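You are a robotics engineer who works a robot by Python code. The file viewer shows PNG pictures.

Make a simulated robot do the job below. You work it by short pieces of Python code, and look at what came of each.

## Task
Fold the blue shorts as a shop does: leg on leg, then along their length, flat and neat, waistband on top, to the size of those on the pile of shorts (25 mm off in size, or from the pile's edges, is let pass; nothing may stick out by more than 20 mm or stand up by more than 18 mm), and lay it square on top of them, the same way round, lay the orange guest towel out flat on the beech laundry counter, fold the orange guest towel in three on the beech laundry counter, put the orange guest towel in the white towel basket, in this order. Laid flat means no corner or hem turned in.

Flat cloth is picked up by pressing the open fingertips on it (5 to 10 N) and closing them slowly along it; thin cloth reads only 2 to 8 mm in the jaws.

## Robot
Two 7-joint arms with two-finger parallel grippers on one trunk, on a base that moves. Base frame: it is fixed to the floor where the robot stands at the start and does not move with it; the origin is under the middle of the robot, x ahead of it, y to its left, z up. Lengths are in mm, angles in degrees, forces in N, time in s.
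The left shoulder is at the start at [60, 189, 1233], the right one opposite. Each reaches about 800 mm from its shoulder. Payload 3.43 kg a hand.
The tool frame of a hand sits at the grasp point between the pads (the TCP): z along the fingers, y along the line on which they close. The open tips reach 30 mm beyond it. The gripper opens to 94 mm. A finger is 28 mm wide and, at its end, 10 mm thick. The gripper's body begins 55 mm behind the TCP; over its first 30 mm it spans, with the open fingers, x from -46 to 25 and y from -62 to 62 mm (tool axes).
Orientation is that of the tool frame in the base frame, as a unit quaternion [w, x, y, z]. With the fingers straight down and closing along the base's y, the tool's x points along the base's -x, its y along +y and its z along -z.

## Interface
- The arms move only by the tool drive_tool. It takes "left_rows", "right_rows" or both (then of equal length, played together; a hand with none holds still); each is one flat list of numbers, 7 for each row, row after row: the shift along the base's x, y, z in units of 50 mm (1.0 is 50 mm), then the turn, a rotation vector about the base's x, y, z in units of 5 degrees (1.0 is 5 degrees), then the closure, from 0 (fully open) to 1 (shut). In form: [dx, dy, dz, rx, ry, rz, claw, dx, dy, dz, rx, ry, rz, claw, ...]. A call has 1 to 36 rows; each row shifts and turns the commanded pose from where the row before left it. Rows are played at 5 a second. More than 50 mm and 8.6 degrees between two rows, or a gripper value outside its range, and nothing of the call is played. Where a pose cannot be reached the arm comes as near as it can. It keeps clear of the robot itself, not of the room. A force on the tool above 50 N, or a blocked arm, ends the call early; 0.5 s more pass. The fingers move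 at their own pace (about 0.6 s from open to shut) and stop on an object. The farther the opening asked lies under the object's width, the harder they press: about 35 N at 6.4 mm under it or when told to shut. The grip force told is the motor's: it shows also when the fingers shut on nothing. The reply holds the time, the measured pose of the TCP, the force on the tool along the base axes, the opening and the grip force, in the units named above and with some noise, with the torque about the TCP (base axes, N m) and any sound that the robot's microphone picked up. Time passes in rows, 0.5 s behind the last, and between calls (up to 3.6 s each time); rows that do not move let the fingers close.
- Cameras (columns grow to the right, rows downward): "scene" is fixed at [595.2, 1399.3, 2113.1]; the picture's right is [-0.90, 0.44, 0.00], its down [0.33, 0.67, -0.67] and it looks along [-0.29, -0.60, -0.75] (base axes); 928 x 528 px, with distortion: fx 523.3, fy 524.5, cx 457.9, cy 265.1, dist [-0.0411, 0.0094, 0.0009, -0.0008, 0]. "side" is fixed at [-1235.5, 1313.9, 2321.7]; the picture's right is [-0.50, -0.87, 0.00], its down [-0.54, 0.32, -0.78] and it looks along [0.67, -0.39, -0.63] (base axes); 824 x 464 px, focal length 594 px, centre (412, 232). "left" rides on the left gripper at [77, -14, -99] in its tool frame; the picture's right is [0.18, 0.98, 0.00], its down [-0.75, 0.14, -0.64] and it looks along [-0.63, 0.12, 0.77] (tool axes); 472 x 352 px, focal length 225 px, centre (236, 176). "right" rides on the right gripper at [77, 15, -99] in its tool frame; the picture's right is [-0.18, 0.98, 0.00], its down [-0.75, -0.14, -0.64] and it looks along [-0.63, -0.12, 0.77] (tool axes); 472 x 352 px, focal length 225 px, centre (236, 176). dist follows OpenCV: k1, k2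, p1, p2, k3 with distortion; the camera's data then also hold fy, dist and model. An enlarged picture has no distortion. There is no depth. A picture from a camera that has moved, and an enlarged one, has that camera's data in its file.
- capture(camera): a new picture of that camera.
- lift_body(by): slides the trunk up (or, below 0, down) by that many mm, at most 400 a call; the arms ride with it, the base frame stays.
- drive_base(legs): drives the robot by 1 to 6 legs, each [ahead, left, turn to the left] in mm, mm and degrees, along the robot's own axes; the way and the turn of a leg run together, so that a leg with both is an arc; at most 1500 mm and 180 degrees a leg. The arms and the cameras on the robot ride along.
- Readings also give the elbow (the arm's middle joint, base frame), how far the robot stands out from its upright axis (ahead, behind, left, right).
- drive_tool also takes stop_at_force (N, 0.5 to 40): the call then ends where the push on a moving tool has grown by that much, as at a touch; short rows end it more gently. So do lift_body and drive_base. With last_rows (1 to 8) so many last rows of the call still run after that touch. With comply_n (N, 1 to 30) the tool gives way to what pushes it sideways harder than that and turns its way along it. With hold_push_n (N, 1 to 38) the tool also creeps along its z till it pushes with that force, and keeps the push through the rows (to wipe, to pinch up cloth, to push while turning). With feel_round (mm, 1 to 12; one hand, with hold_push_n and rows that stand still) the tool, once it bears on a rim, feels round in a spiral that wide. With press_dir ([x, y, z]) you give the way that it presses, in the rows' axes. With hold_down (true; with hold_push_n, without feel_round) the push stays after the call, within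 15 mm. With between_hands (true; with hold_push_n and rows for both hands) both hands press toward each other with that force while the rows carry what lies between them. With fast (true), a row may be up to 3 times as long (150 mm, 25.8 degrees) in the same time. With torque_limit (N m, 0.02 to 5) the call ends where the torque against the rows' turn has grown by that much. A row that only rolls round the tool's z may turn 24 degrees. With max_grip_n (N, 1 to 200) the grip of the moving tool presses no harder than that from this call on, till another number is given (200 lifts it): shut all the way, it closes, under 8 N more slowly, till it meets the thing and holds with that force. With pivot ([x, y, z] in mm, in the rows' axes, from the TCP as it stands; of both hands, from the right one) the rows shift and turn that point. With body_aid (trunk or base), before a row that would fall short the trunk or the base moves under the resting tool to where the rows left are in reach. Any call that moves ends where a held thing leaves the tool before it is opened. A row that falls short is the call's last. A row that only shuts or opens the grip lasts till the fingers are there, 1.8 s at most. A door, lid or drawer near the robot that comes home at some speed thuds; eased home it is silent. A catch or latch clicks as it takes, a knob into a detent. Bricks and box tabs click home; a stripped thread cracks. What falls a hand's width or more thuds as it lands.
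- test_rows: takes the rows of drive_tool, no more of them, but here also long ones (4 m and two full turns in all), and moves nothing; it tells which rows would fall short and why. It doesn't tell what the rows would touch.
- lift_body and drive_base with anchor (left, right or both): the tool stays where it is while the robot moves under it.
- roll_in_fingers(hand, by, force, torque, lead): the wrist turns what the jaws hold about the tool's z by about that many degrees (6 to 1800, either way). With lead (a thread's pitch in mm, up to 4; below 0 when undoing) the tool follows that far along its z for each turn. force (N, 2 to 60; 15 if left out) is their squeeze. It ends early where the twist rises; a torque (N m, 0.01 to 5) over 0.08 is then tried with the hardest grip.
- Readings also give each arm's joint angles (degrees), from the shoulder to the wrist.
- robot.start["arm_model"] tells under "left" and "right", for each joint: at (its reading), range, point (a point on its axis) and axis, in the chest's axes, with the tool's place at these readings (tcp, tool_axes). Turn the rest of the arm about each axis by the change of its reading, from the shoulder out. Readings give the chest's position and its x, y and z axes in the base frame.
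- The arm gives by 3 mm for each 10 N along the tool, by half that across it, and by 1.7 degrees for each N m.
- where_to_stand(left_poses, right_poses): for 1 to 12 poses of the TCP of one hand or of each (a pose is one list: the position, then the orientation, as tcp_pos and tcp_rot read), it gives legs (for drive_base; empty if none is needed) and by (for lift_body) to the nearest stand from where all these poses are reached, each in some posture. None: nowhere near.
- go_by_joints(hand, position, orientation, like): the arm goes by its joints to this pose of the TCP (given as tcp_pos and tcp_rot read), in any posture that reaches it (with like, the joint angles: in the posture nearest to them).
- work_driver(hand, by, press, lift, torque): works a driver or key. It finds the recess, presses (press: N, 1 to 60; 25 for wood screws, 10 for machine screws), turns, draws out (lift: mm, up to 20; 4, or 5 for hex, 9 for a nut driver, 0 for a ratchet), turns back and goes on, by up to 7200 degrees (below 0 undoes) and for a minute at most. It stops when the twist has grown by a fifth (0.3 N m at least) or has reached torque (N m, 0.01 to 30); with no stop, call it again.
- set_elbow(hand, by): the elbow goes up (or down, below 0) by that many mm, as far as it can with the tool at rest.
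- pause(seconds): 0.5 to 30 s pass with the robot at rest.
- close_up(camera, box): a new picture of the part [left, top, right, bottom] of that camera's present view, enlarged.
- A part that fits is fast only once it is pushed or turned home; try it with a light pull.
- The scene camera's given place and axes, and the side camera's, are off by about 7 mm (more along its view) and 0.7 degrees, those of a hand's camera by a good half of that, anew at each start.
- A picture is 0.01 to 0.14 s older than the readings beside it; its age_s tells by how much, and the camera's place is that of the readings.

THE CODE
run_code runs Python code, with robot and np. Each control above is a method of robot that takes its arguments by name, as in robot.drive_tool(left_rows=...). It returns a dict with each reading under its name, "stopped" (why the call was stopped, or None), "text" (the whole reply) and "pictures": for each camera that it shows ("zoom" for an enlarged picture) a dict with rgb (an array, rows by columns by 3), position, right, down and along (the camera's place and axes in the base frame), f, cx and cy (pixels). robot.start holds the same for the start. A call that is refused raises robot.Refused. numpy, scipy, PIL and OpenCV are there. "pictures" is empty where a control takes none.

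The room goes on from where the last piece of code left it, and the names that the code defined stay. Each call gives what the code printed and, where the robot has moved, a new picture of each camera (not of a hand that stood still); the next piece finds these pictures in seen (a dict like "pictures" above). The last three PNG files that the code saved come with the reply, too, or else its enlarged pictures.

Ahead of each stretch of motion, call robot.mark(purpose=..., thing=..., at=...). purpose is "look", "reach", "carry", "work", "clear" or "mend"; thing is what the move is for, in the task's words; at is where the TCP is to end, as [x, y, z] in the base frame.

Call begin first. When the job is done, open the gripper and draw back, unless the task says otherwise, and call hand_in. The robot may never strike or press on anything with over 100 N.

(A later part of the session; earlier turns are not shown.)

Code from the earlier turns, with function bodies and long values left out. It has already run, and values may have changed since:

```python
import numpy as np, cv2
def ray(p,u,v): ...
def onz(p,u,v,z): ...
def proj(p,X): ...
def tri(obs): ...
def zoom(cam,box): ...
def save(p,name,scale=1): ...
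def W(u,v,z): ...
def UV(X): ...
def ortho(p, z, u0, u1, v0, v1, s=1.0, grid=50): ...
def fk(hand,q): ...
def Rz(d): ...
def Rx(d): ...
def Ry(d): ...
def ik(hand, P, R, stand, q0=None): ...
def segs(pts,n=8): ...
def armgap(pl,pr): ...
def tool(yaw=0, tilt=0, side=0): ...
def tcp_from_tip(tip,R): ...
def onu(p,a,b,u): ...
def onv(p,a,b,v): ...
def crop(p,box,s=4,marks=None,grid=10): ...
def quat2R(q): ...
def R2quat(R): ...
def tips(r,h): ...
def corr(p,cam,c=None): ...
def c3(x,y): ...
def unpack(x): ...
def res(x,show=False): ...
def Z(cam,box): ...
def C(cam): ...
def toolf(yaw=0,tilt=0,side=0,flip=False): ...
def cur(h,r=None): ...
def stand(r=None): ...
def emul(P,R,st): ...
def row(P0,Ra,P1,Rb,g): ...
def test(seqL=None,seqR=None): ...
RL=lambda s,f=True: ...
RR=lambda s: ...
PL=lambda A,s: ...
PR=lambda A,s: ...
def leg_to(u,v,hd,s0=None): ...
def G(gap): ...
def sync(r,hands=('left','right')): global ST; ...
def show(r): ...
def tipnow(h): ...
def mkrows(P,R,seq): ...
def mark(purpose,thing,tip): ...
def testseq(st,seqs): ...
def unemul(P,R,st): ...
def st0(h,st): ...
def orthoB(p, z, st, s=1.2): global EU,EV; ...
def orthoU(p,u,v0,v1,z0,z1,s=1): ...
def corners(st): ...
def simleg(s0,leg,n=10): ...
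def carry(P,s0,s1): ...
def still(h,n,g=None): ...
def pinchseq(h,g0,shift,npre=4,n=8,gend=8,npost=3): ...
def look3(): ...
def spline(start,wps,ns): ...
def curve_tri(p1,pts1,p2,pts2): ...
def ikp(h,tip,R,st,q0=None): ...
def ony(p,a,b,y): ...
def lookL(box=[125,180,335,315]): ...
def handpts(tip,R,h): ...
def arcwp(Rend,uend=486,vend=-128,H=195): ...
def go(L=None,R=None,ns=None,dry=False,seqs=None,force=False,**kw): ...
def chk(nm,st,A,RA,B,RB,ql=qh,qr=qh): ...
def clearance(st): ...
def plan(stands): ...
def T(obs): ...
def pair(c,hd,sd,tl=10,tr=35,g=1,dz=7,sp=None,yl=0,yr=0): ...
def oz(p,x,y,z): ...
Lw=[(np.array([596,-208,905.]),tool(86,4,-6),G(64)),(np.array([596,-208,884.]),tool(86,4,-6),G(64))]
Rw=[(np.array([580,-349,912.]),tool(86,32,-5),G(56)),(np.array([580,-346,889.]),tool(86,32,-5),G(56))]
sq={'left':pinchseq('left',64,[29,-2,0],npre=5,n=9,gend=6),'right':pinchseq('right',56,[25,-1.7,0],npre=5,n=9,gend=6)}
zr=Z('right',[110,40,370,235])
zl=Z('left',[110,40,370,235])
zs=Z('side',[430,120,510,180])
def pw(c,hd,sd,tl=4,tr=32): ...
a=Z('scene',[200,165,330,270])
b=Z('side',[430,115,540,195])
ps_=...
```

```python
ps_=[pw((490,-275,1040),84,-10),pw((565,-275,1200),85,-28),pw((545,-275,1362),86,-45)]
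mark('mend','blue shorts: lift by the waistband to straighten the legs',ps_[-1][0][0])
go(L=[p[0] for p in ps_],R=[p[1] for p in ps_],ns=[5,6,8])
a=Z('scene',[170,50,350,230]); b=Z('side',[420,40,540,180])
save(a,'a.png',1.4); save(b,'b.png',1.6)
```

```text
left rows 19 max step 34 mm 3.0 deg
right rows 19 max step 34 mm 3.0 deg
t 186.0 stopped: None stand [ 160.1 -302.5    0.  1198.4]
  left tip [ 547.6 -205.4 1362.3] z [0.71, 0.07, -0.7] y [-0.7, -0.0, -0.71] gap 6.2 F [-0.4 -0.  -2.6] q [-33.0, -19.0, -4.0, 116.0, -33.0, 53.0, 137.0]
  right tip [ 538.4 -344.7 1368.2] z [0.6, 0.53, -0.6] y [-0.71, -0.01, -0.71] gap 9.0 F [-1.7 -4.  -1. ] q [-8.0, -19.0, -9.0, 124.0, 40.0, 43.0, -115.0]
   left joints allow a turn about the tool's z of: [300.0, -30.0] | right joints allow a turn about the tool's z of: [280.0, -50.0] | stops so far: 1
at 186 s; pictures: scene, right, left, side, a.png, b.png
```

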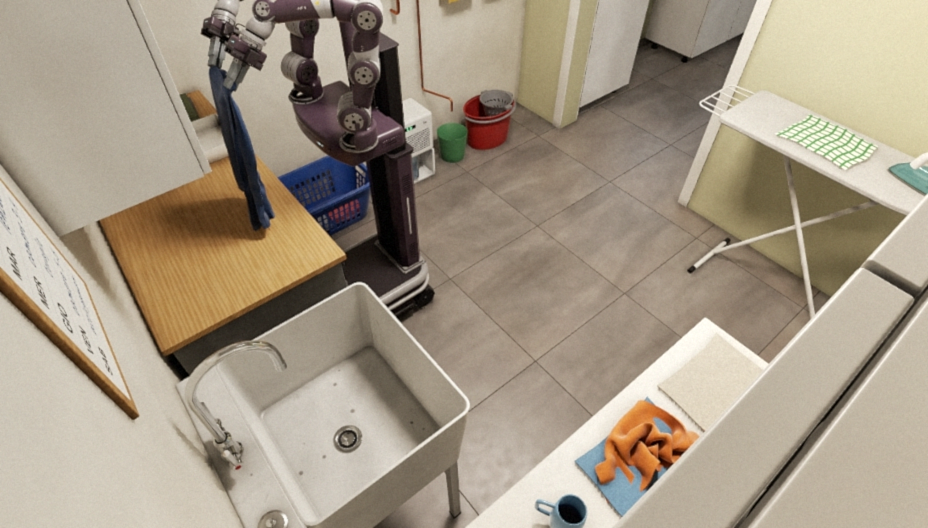

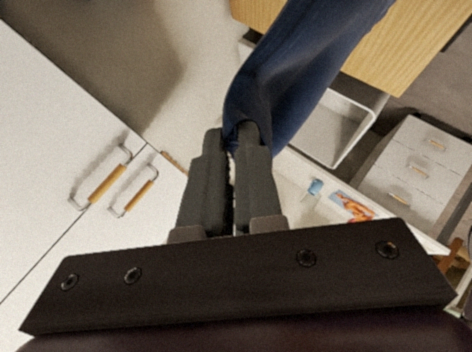

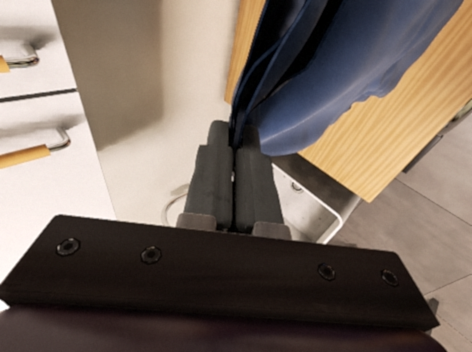

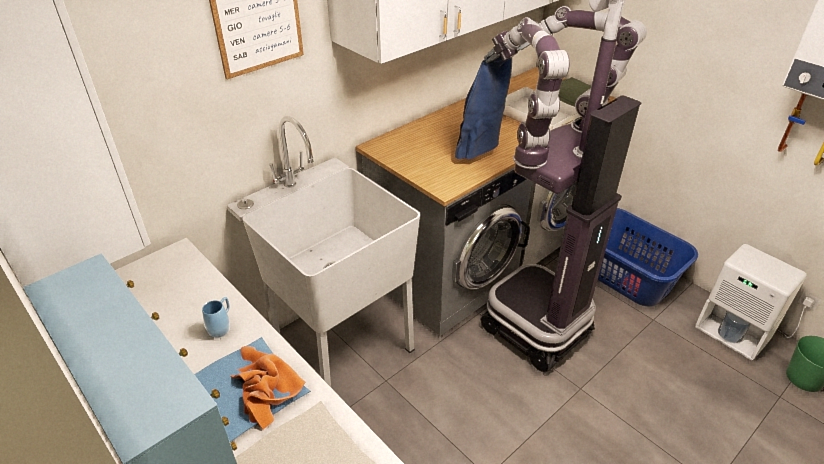

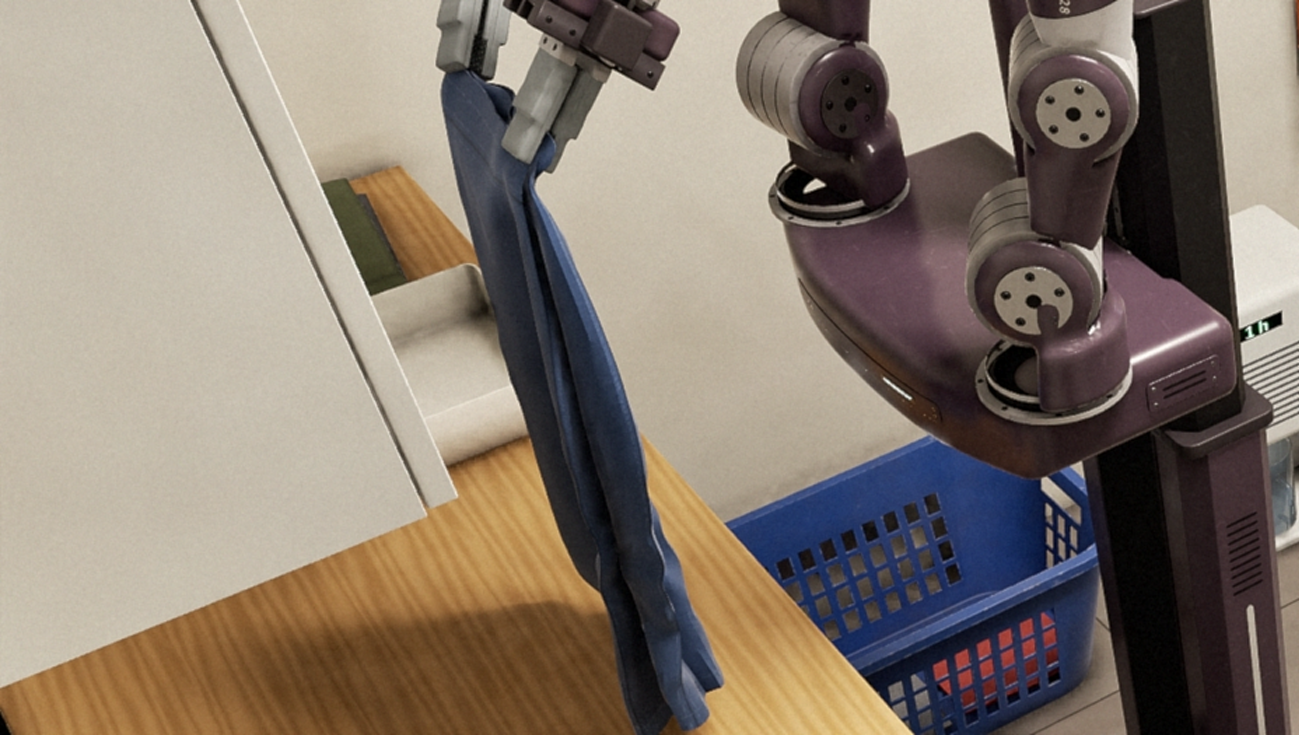

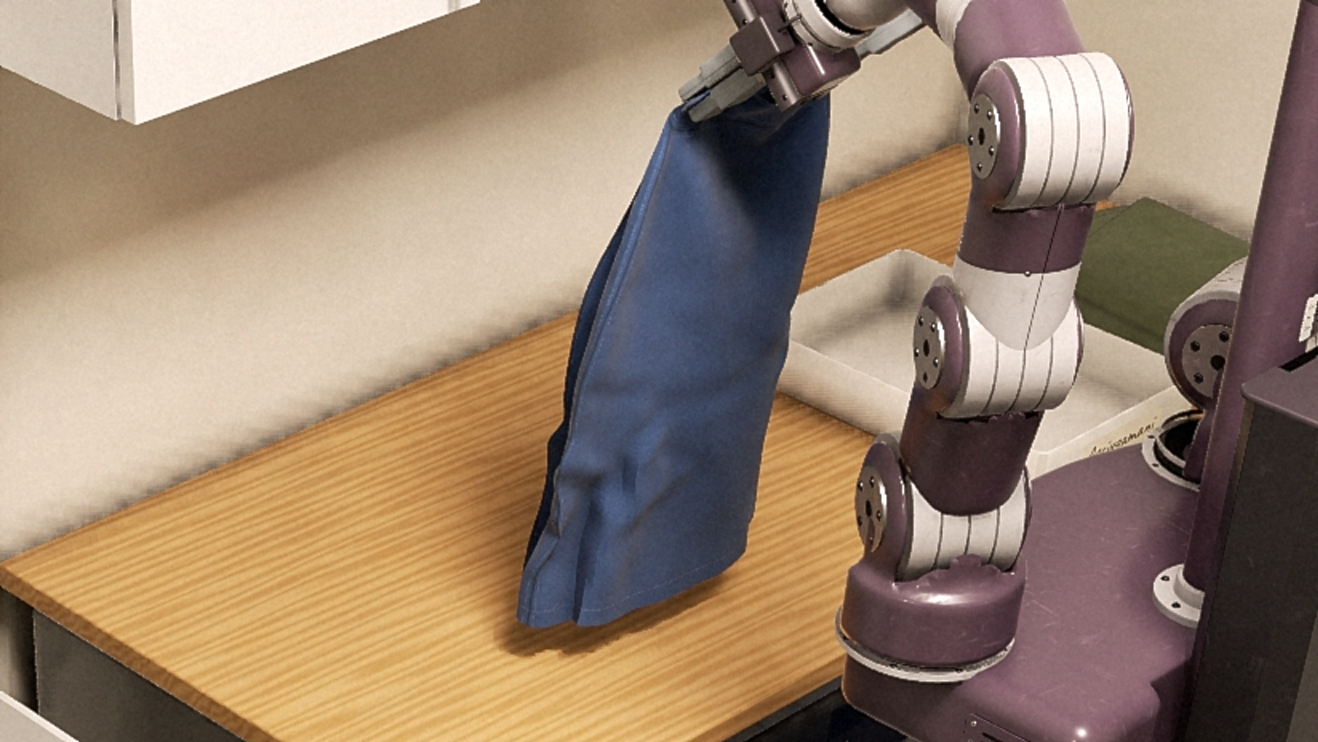

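```python
a=Z('scene',[205,165,305,240]); b=Z('side',[440,115,510,170]); c=Z('scene',[185,55,285,170]); d=Z('side',[455,45,535,110])
save(a,'a.png',1.3); save(b,'b.png',1.5); save(np.vstack([c['rgb'][:,200:728],cv2.resize(d['rgb'][:,150:678],None,fx=1,fy=1)]),'c.png',1.3)
```

```text
at 191 s; pictures: a.png, b.png, c.png
```

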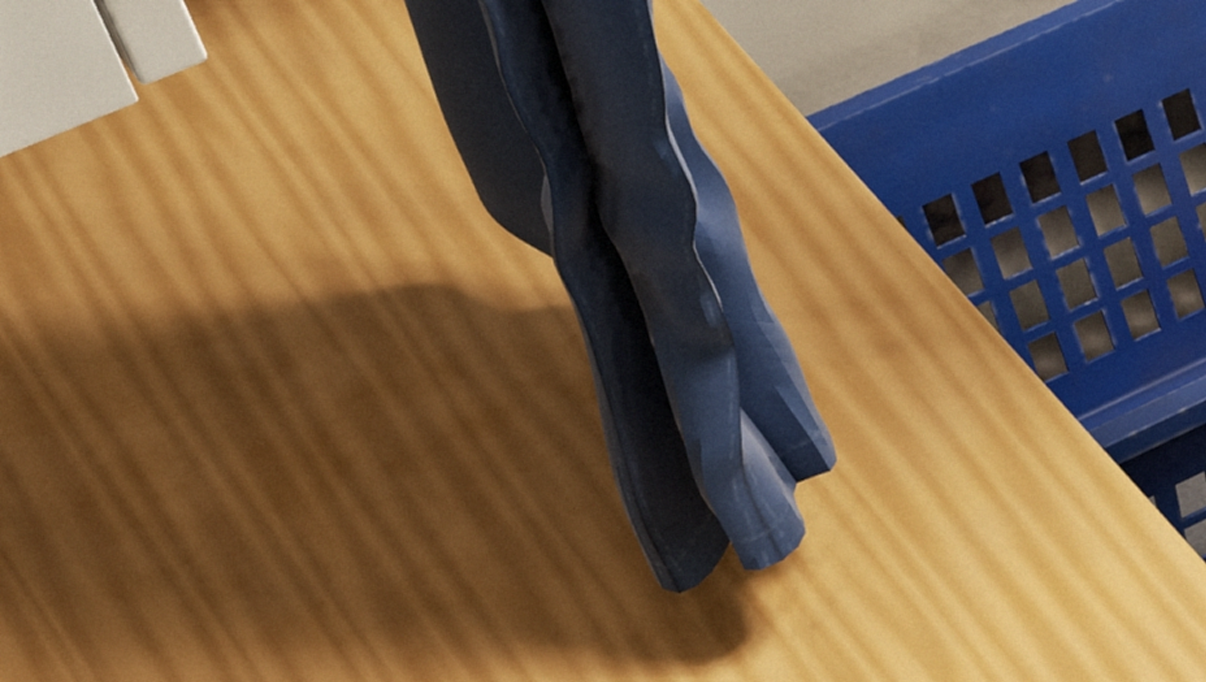

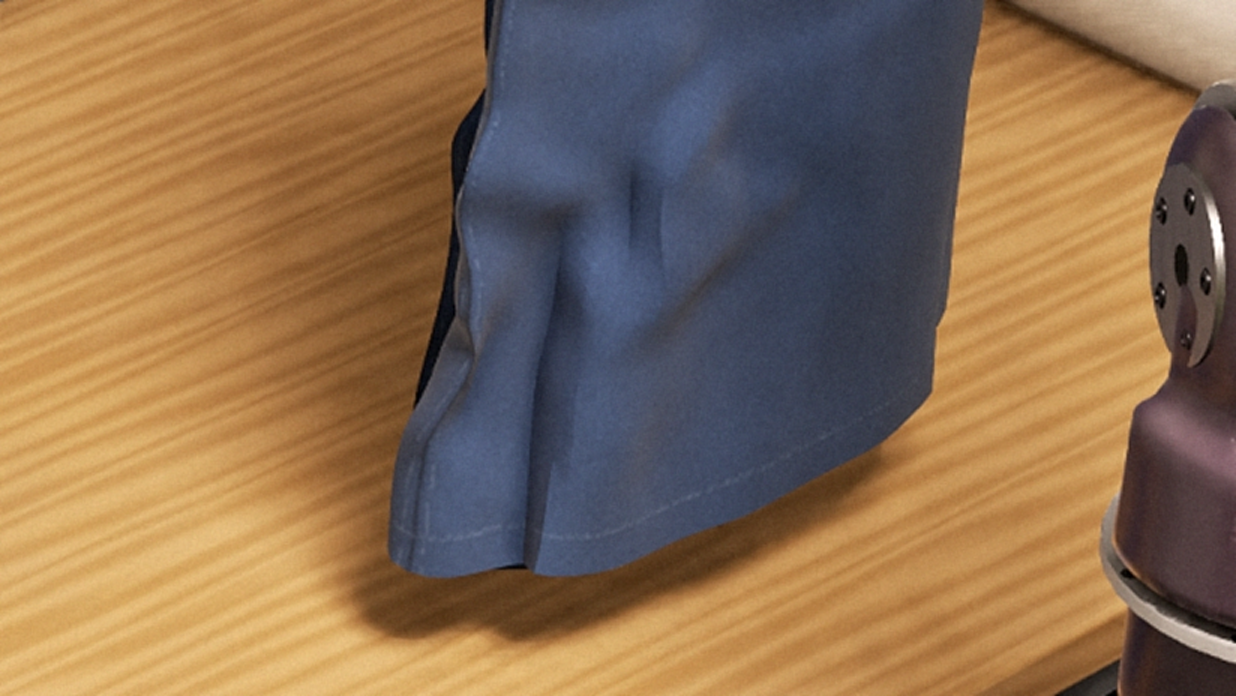

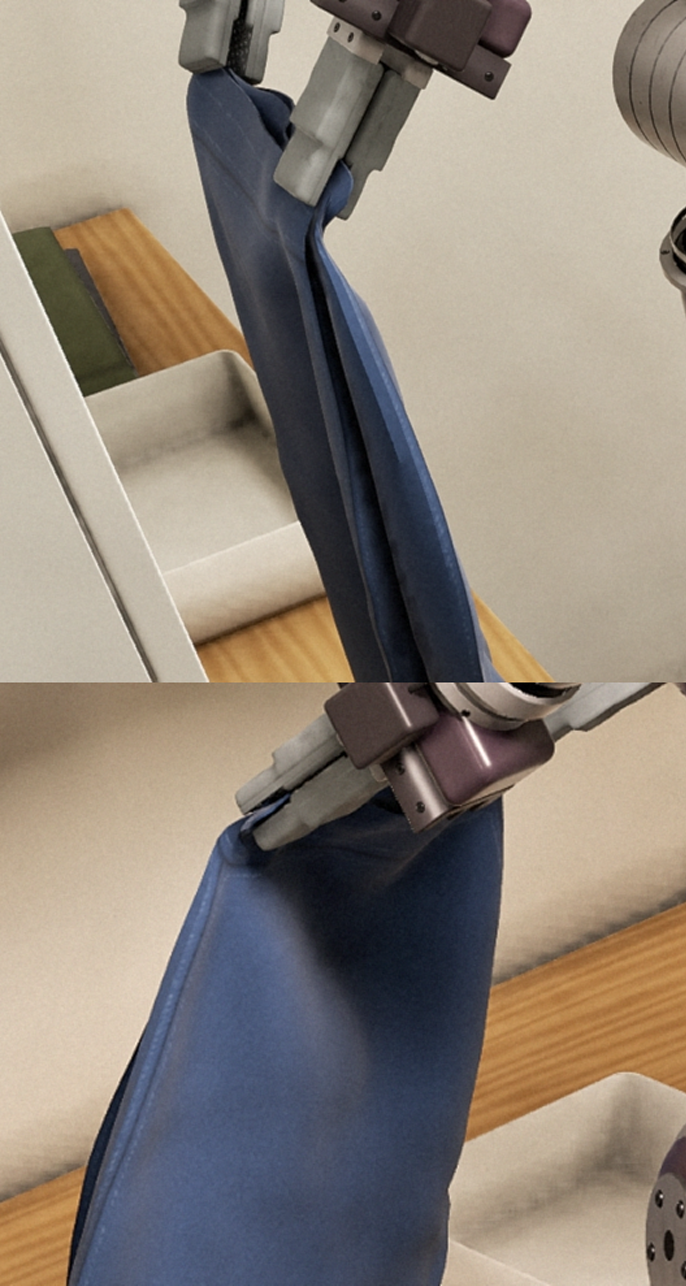

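```python
tl,tr=tipnow('left')[0],tipnow('right')[0]; print(tl,tr)
for nm,p,q in [('T hem outer',(755,568),(410,570)),('pleat',(832,470),(545,574)),]:
    X,e=T([(a,p[0]/1.3,p[1]/1.3),(b,q[0]/1.5,q[1]/1.5)]); print(nm,X,X-tl,e)
# inner edge points: assume the sheet's plane
for nm,q in [('hem inner',(932,392)),('B hem inner',(940,325)),('hem mid',(720,522))]:
    print(nm,[UV(onu(b,q[0]/1.5,q[1]/1.5,uu)) for uu in (520,540,560)])
print('B hem outer',[UV(onz(a,675/1.3,590/1.3,zz)) for zz in (890,900,910)],'B inner',[UV(onz(a,487/1.3,212/1.3,zz)) for zz in (900,915)])
print('shadow',UV(onz(a,440/1.3,287/1.3,875)),UV(onz(b,880/1.5,460/1.5,875)),UV(onz(b,380/1.5,630/1.5,875)))
```

```text
[ 547.6 -205.4 1362.3] [ 538.4 -344.7 1368.2]
T hem outer [ 586.2 -114.1  914.8] [  38.5   91.2 -447.5] [0.5, 0.5]
pleat [ 543.1 -135.6  923.8] [  -4.6   69.7 -438.5] [1.1, 1.1]
hem inner [array([ 440.4, -415.9,  938.4]), array([ 454.3, -445.5,  919.1]), array([ 468.3, -475.1,  899.9])]
B hem inner [array([ 440.4, -416. ,  965.7]), array([ 454.3, -445.6,  946.8]), array([ 468.2, -475.2,  927.9])]
hem mid [array([ 464.4, -308. ,  930.1]), array([ 478.6, -336.1,  910.7]), array([ 492.9, -364.2,  891.3])]
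B hem outer [array([ 608.5, -149.1,  890. ]), array([ 610.8, -137.7,  900. ]), array([ 613. , -126.4,  910. ])] B inner [array([ 576.6, -387.3,  900. ]), array([ 580.3, -367.1,  915. ])]
shadow [ 604.  -388.1  875. ] [ 566.7 -345.1  875. ] [ 608.4 -125.4  875. ]
at 191 s; pictures: none, as the robot has not moved
```

```python
def seqpair(ps_,ns,start=None):
    return {h:spline(tipnow(h) if start is None else start[i],[p[i] for p in ps_],ns) for i,h in enumerate(('left','right'))}
def pw0(c,hd,sd,tl=4,tr=32): return pair(c,hd,sd,tl=tl,tr=tr,dz=6,yl=2,yr=2)
for back in (0,55):
  for sdm in (-20,-35,-45):
    o=np.array([back,0,0])
    ps_=[pw0(o+(560,-400,1360),45,-42),pw0(o+(570,-530,1350),0,sdm),pw0(o+(570,-400,1215),0,sdm),pw0(o+(570,-220,1035),0,-25),pw0(o+(570,-65,892),0,-35)]
    print(back,sdm); go(seqs=seqpair(ps_,[7,7,5,7,7]),dry=True)
```

```text
0 -20
{'left': [48.8, 7.1], 'right': [48.8, 7.1]} left hand would fall short: row 9, 10, 11, 12, 13, 14, 32 (row 9: joint 6 at its end (1 is at the shoulder); short by 7.0 mm and 2.0 degrees; another posture of the arm reaches the last pose; with body_aid the robot looks for a place from which the rows are in reach)
right hand would fall short: row 4, 5, 6, 7, 9, 29, 30, 31, 32 (row 4: joint 2, 3 at its end (1 is at the shoulder); short by 9.0 mm and 3.0 degrees; the last pose is in reach with the trunk moved by -100.0 mm; with body_aid the robot looks for a place from which the rows are in reach)
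0 -35
{'left': [48.8, 6.5], 'right': [48.8, 6.5]} left hand would fall short: row 11, 12, 13, 14 (row 11: joint 6 at its end (1 is at the shoulder); short by 33.0 mm and 7.0 degrees; another posture of the arm reaches the last pose; with body_aid the robot looks for a place from which the rows are in reach)
right hand would fall short: row 4, 5, 6, 7, 8, 14, 28, 31, 32, 33 (row 4: joint 2, 3 at its end (1 is at the shoulder); short by 9.0 mm and 3.0 degrees; the last pose is in reach with the trunk moved by -100.0 mm; with body_aid the robot looks for a place from which the rows are in reach)
0 -45
{'left': [48.8, 6.4], 'right': [48.8, 6.4]} left hand would fall short: row 12, 13, 14, 32 (row 12: joint 6 at its end (1 is at the shoulder); short by 10.0 mm and 2.0 degrees; another posture of the arm reaches the last pose; with body_aid the robot looks for a place from which the rows are in reach)
right hand would fall short: row 4, 5, 6, 7, 8, 13, 14, 16, 17, 18, 29, 31, 32 (row 4: joint 2, 3 at its end (1 is at the shoulder); short by 9.0 mm and 3.0 degrees; the last pose is in reach with the trunk moved by -100.0 mm; with body_aid the robot looks for a place from which the rows are in reach)
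55 -20
{'left': [48.8, 7.1], 'right': [48.8, 7.1]} left hand would fall short: row 9, 10, 11, 12, 13, 14, 32, 33 (row 9: joint 6 at its end (1 is at the shoulder); short by 26.0 mm and 6.0 degrees; another posture of the arm reaches the last pose; with body_aid the robot looks for a place from which the rows are in reach)
right hand would fall short: row 14, 28, 29, 30, 31, 32, 33 (row 14: joint 6 at its end (1 is at the shoulder); short by 2.0 mm and 7.0 degrees; the last pose is in reach with the trunk moved by -50.0 mm; with body_aid the robot looks for a place from which the rows are in reach)
55 -35
{'left': [48.8, 6.5], 'right': [48.8, 6.5]} left hand would fall short: row 10, 11, 12, 13, 14 (row 10: joint 6 at its end (1 is at the shoulder); short by 31.0 mm and 6.0 degrees; another posture of the arm reaches the last pose; with body_aid the robot looks for a place from which the rows are in reach)
right hand would fall short: row 13, 14, 17, 30, 31, 32, 33 (row 13: joint 6 at its end (1 is at the shoulder); short by 5.0 mm and 6.0 degrees; the last pose is in reach with the trunk moved by -50.0 mm; with body_aid the robot looks for a place from which the rows are in reach)
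55 -45
{'left': [48.8, 6.4], 'right': [48.8, 6.4]} left hand would fall short: row 10, 11, 12, 13, 14 (row 10: joint 6 at its end (1 is at the shoulder); short by 4.0 mm and 1.0 degrees; another posture of the arm reaches the last pose; with body_aid the robot looks for a place from which the rows are in reach)
right hand would fall short: row 12, 13, 14, 16, 17, 18, 19 (row 12: joint 6 at its end (1 is at the shoulder); short by 7.0 mm and 5.0 degrees; the last pose is in reach with the trunk moved by -50.0 mm; with body_aid the robot looks for a place from which the rows are in reach)
at 191 s; pictures: scene, side
```

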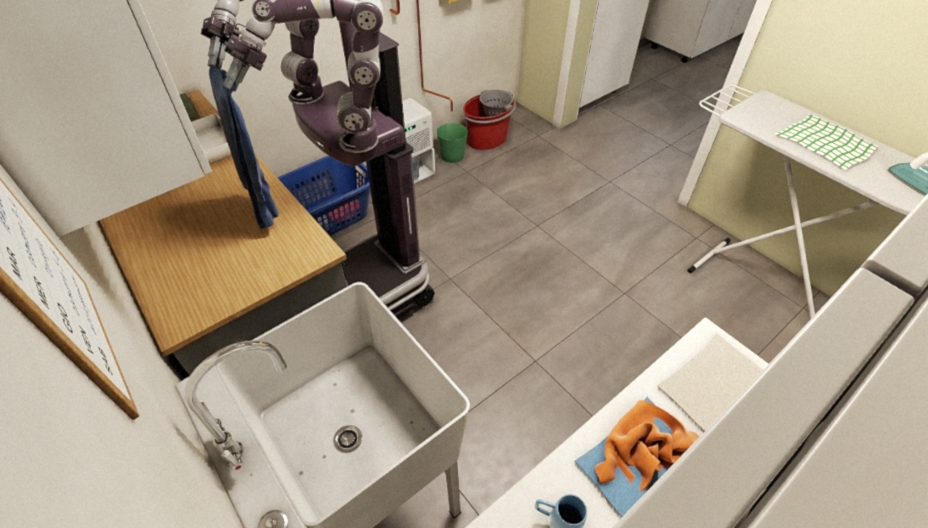

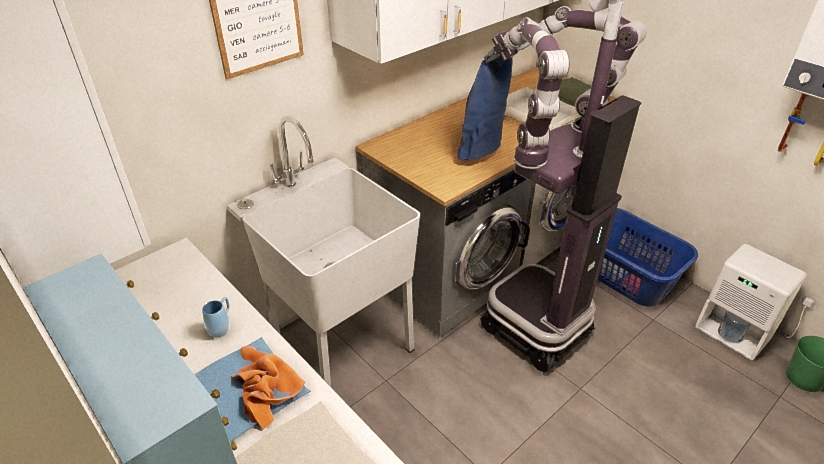

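```python
for u1,s1 in ((490,-30),(490,-38),(505,-36),(520,-40)):
    ps_=[pw((u1,-235,1338),86,s1),pw((u1+35,-235,1300),86,s1+2),pw((630,-250,1252),86,-36),pw((728,-270,1212),86,-38),pw((765,-275,1155),86,-36)]
    print(u1,s1)
    if go(L=[p[0] for p in ps_],R=[p[1] for p in ps_],ns=[4,3,5,5,4],dry=True): break
```

```text
490 -30
{'left': [24.6, 3.8], 'right': [24.6, 3.7]} left hand would fall short: row 1, 2, 3, 4 (row 1: joint 2, 6 at its end (1 is at the shoulder); short by 4.0 mm and 1.0 degrees; another posture of the arm reaches the last pose; with body_aid the robot looks for a place from which the rows are in reach)
490 -38
{'left': [25.0, 1.8], 'right': [25.0, 1.7]} left hand would fall short: row 2, 3 (row 2: joint 2, 6 at its end (1 is at the shoulder); short by 10.0 mm and 1.0 degrees; another posture of the arm reaches the last pose; with body_aid the robot looks for a place from which the rows are in reach)
505 -36
{'left': [23.4, 2.3], 'right': [23.4, 2.2]} left hand would fall short: row 3 (row 3: joint 2, 6 at its end (1 is at the shoulder); short by 15.0 mm and 2.0 degrees; another posture of the arm reaches the last pose; with body_aid the robot looks for a place from which the rows are in reach)
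520 -40
{'left': [23.5, 1.3], 'right': [23.5, 1.2]} every row is in reach
at 191 s; pictures: scene, side
```

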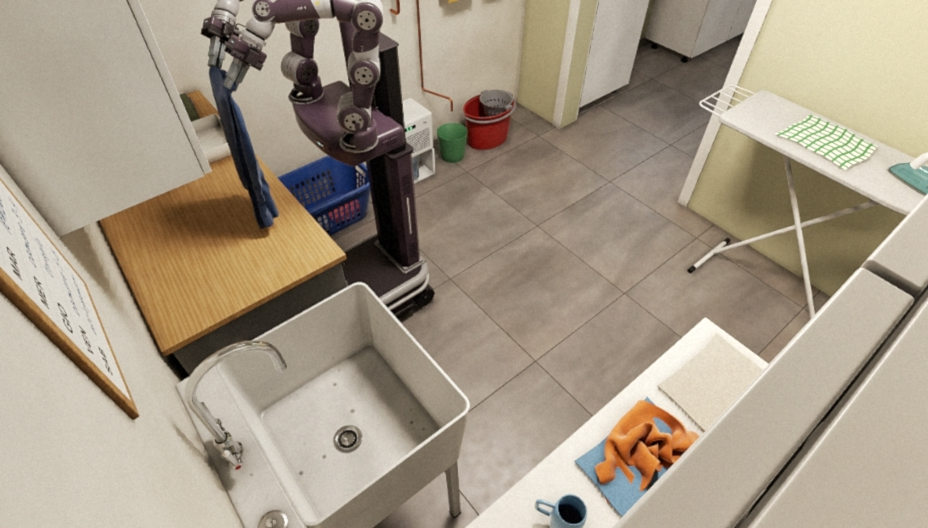

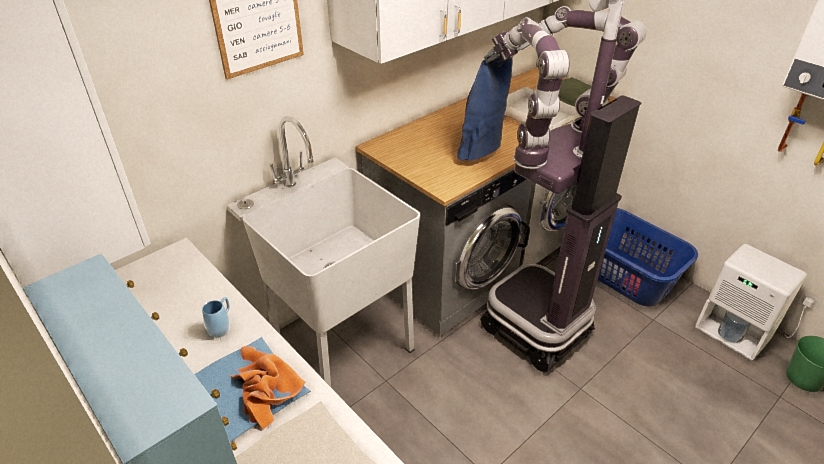

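```python
ps_=[pw((522,-232,1338),86,-42),pw((590,-232,1320),86,-42),pw((650,-238,1292),86,-42),pw((715,-255,1250),86,-42),pw((775,-272,1200),86,-40),pw((795,-275,1158),86,-38)]
mark('work','blue shorts: lay the legs',ps_[-1][0][0])
go(L=[p[0] for p in ps_],R=[p[1] for p in ps_],ns=[4,4,4,4,4,3])
a=Z('scene',[150,130,310,280]); b=Z('side',[410,70,540,185])
save(a,'a.png',1.3); save(b,'b.png',1.5); save(ortho(a,880,480,880,-440,-20,2.2),'c.png')
```

```text
left rows 23 max step 23 mm 0.8 deg
right rows 23 max step 23 mm 0.7 deg
t 196.2 stopped: None stand [ 160.2 -302.5    0.  1191. ]
  left tip [ 801.5 -205.1 1157.4] z [0.62, 0.07, -0.79] y [-0.79, -0.0, -0.62] gap 6.2 F [ 0.1 -0.  -1.2] q [-14.0, 32.0, -2.0, 90.0, -29.0, 27.0, 127.0]
  right tip [ 790.8 -345.1 1163.9] z [0.52, 0.53, -0.67] y [-0.79, 0.0, -0.62] gap 9.0 F [-1.8 -3.4 -0.9] q [-3.0, 31.0, 3.0, 89.0, 62.0, 34.0, -144.0]
   left joints allow a turn about the tool's z of: [290.0, -40.0] | right joints allow a turn about the tool's z of: [310.0, -20.0] | stops so far: 1
at 197 s; pictures: scene, right, left, side, a.png, b.png, c.png
```

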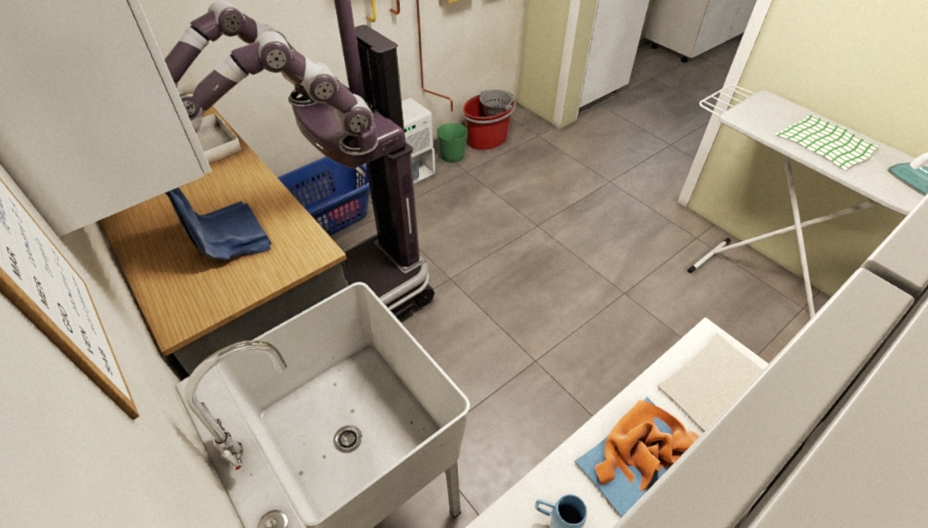

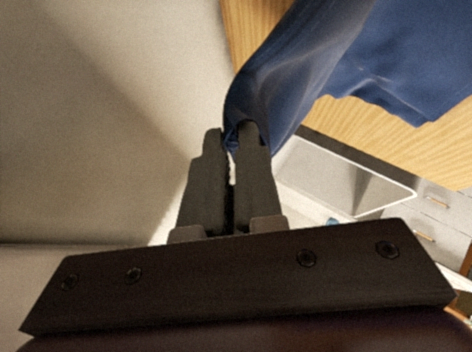

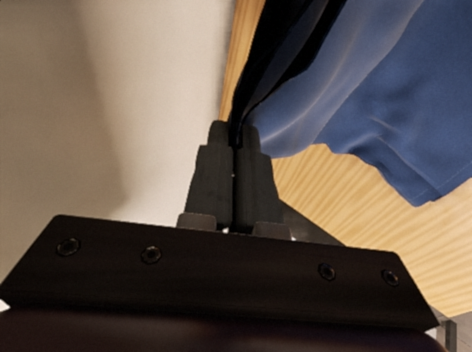

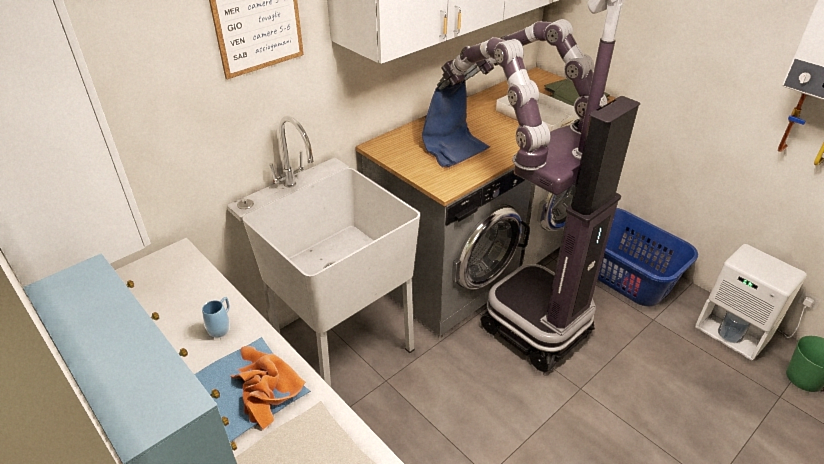

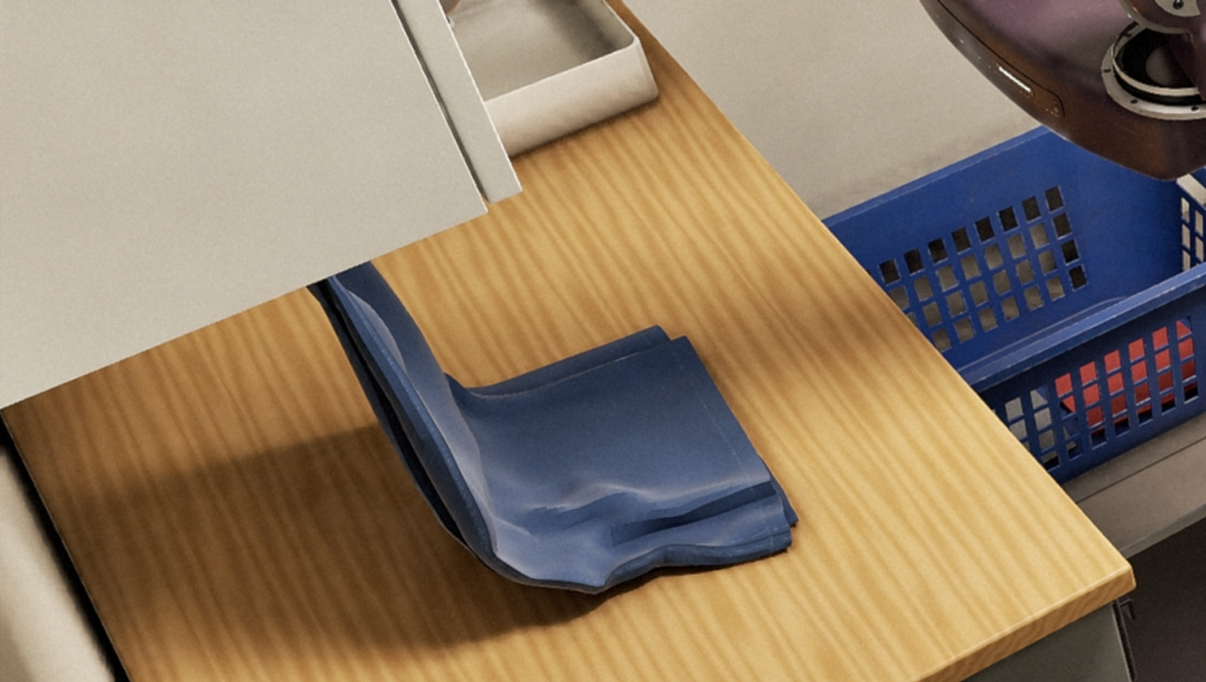

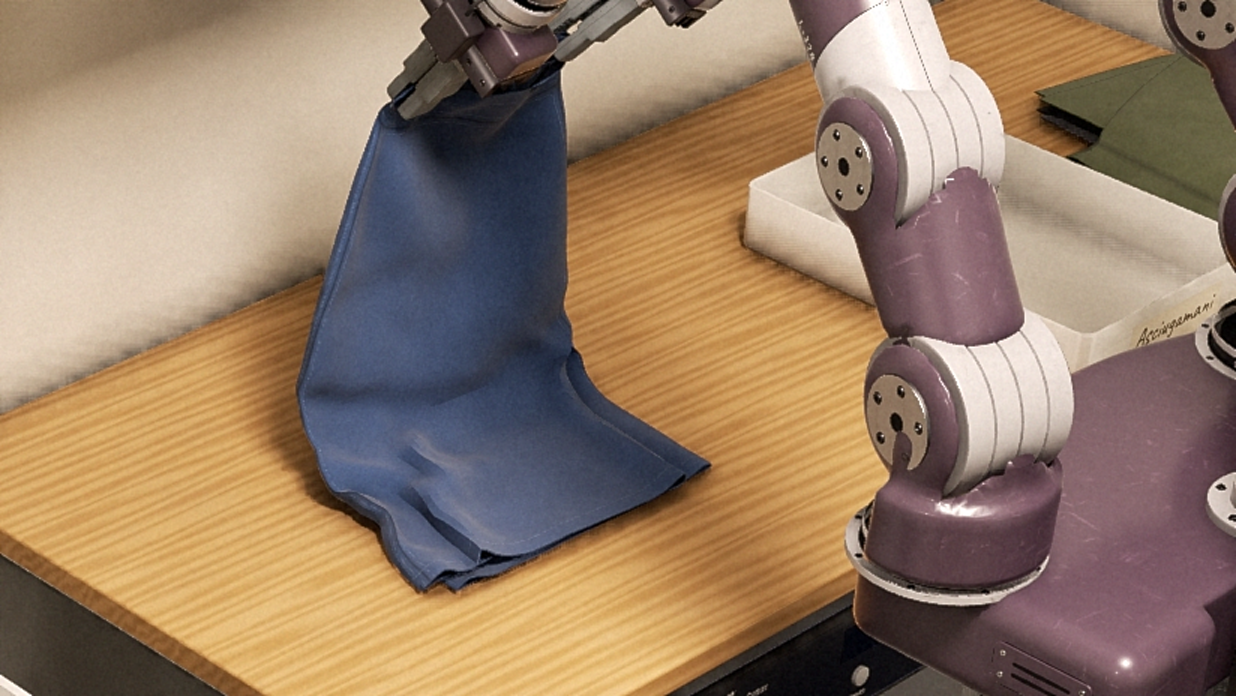

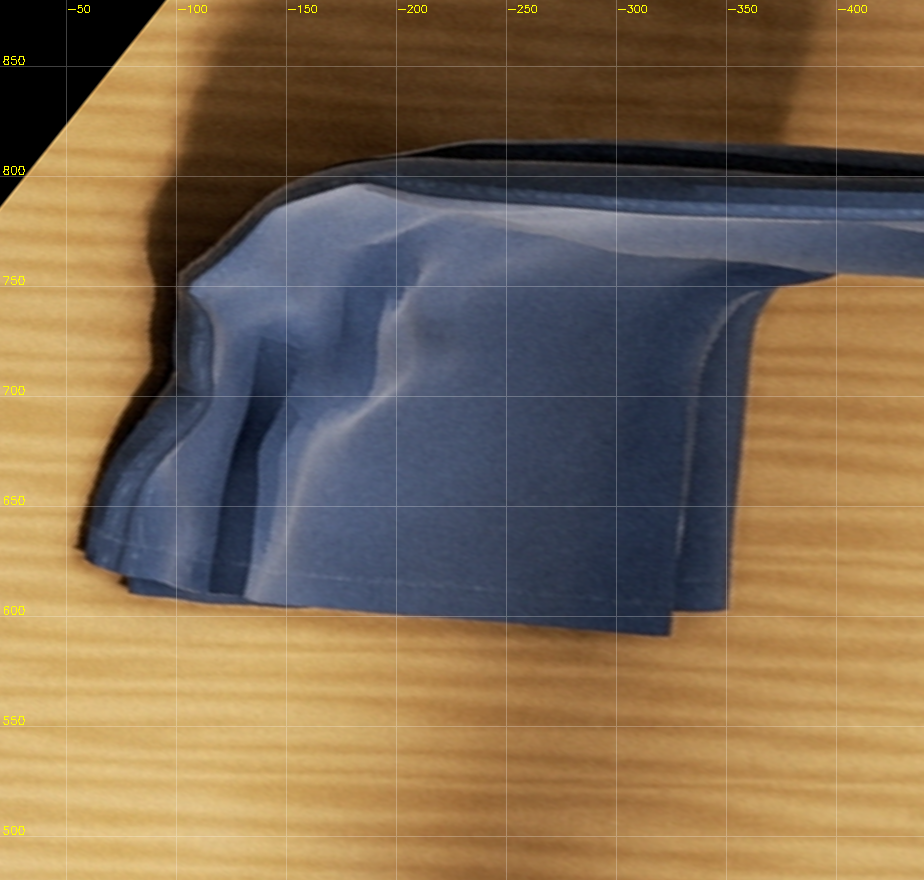

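```python
ps_=[pw((750,-274,1108),86,-36),pw((668,-270,1022),86,-35),pw((602,-266,946),86,-35),pw((560,-264,894),86,-35)]
mark('work','blue shorts: fold the waist back over the legs',ps_[-1][0][0])
go(L=[p[0] for p in ps_],R=[p[1] for p in ps_],ns=[4,5,4,4])
a=Z('scene',[170,175,320,280]); b=Z('side',[410,110,520,185])
save(a,'a.png',1.3); save(b,'b.png',1.5); save(ortho(a,885,460,860,-440,-20,2.2),'c.png')
```

```text
{'left': [26.8, 0.5], 'right': [26.8, 0.5]} left hand would fall short: row 11, 12, 13, 14, 15, 16, 17 (row 11: joint 2, 7 at its end (1 is at the shoulder); short by 7.0 mm and 0.0 degrees; another posture of the arm reaches the last pose; with body_aid the robot looks for a place from which the rows are in reach)
right hand would fall short: row 11, 12, 13, 14, 15, 16, 17 (row 11: joint 2, 7 at its end (1 is at the shoulder); short by 19.0 mm and 0.0 degrees; another posture of the arm reaches the last pose; with body_aid the robot looks for a place from which the rows are in reach)
Traceback (most recent call last):
  File "code108", line 4, in <module>
    go(L=[p[0] for p in ps_],R=[p[1] for p in ps_],ns=[4,5,4,4])
    ~~^^^^^^^^^^^^^^^^^^^^^^^^^^^^^^^^^^^^^^^^^^^^^^^^^^^^^^^^^^
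  File "code55", line 11, in go
    raise RuntimeError('not run')
RuntimeError: not run
at 197 s; pictures: scene, side
```

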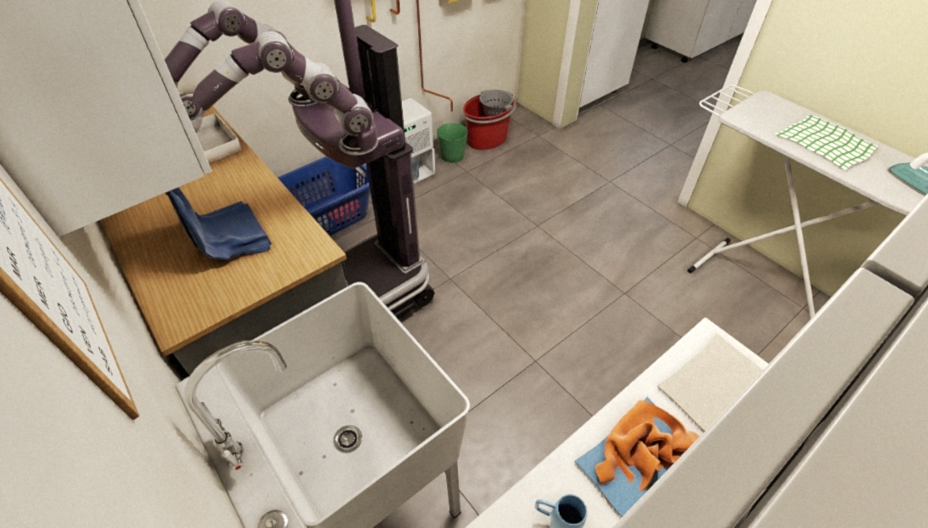

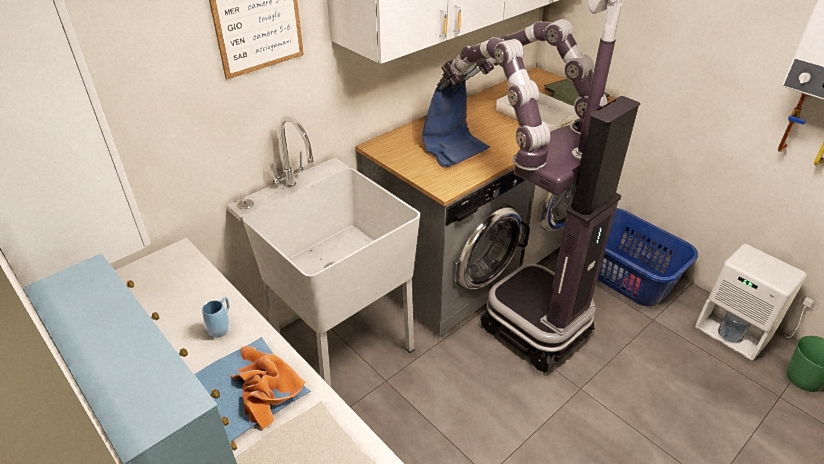

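```python
for se in (-18,-14,-10,-6):
    ps_=[pw((750,-274,1108),86,-32),pw((668,-270,1022),86,-22),pw((602,-266,946),86,se),pw((560,-264,892),86,se)]
    if go(L=[p[0] for p in ps_],R=[p[1] for p in ps_],ns=[4,5,4,4],dry=True): break
print(se)
mark('work','blue shorts: fold the waist back over the legs',ps_[-1][0][0])
go(L=[p[0] for p in ps_],R=[p[1] for p in ps_],ns=[4,5,4,4])
a=Z('scene',[170,175,320,280]); b=Z('side',[410,110,520,185])
save(a,'a.png',1.3); save(b,'b.png',1.5); save(ortho(a,885,460,860,-440,-20,2.2),'c.png')
```

```text
{'left': [26.3, 2.0], 'right': [26.4, 2.0]} every row is in reach
-18
left rows 17 max step 26 mm 2.0 deg
right rows 17 max step 26 mm 2.0 deg
t 200.7 stopped: None stand [ 160.2 -302.5    0.  1187.2]
  left tip [ 564.8 -194.4  892.7] z [0.31, 0.07, -0.95] y [-0.95, 0.0, -0.31] gap 6.2 F [-0.   0.3  0.1] q [-19.0, -2.0, 77.0, 84.0, -61.0, 11.0, 169.0]
  right tip [ 555.3 -333.5  898.2] z [0.27, 0.53, -0.8] y [-0.95, 0.0, -0.31] gap 9.0 F [-1.  -3.   0.6] q [-8.0, -8.0, 92.0, 74.0, 92.0, 29.0, -174.0]
   left joints allow a turn about the tool's z of: [360.0, -30.0] | right joints allow a turn about the tool's z of: [360.0, 0.0] | stops so far: 1
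at 201 s; pictures: scene, right, left, side, a.png, b.png, c.png
```

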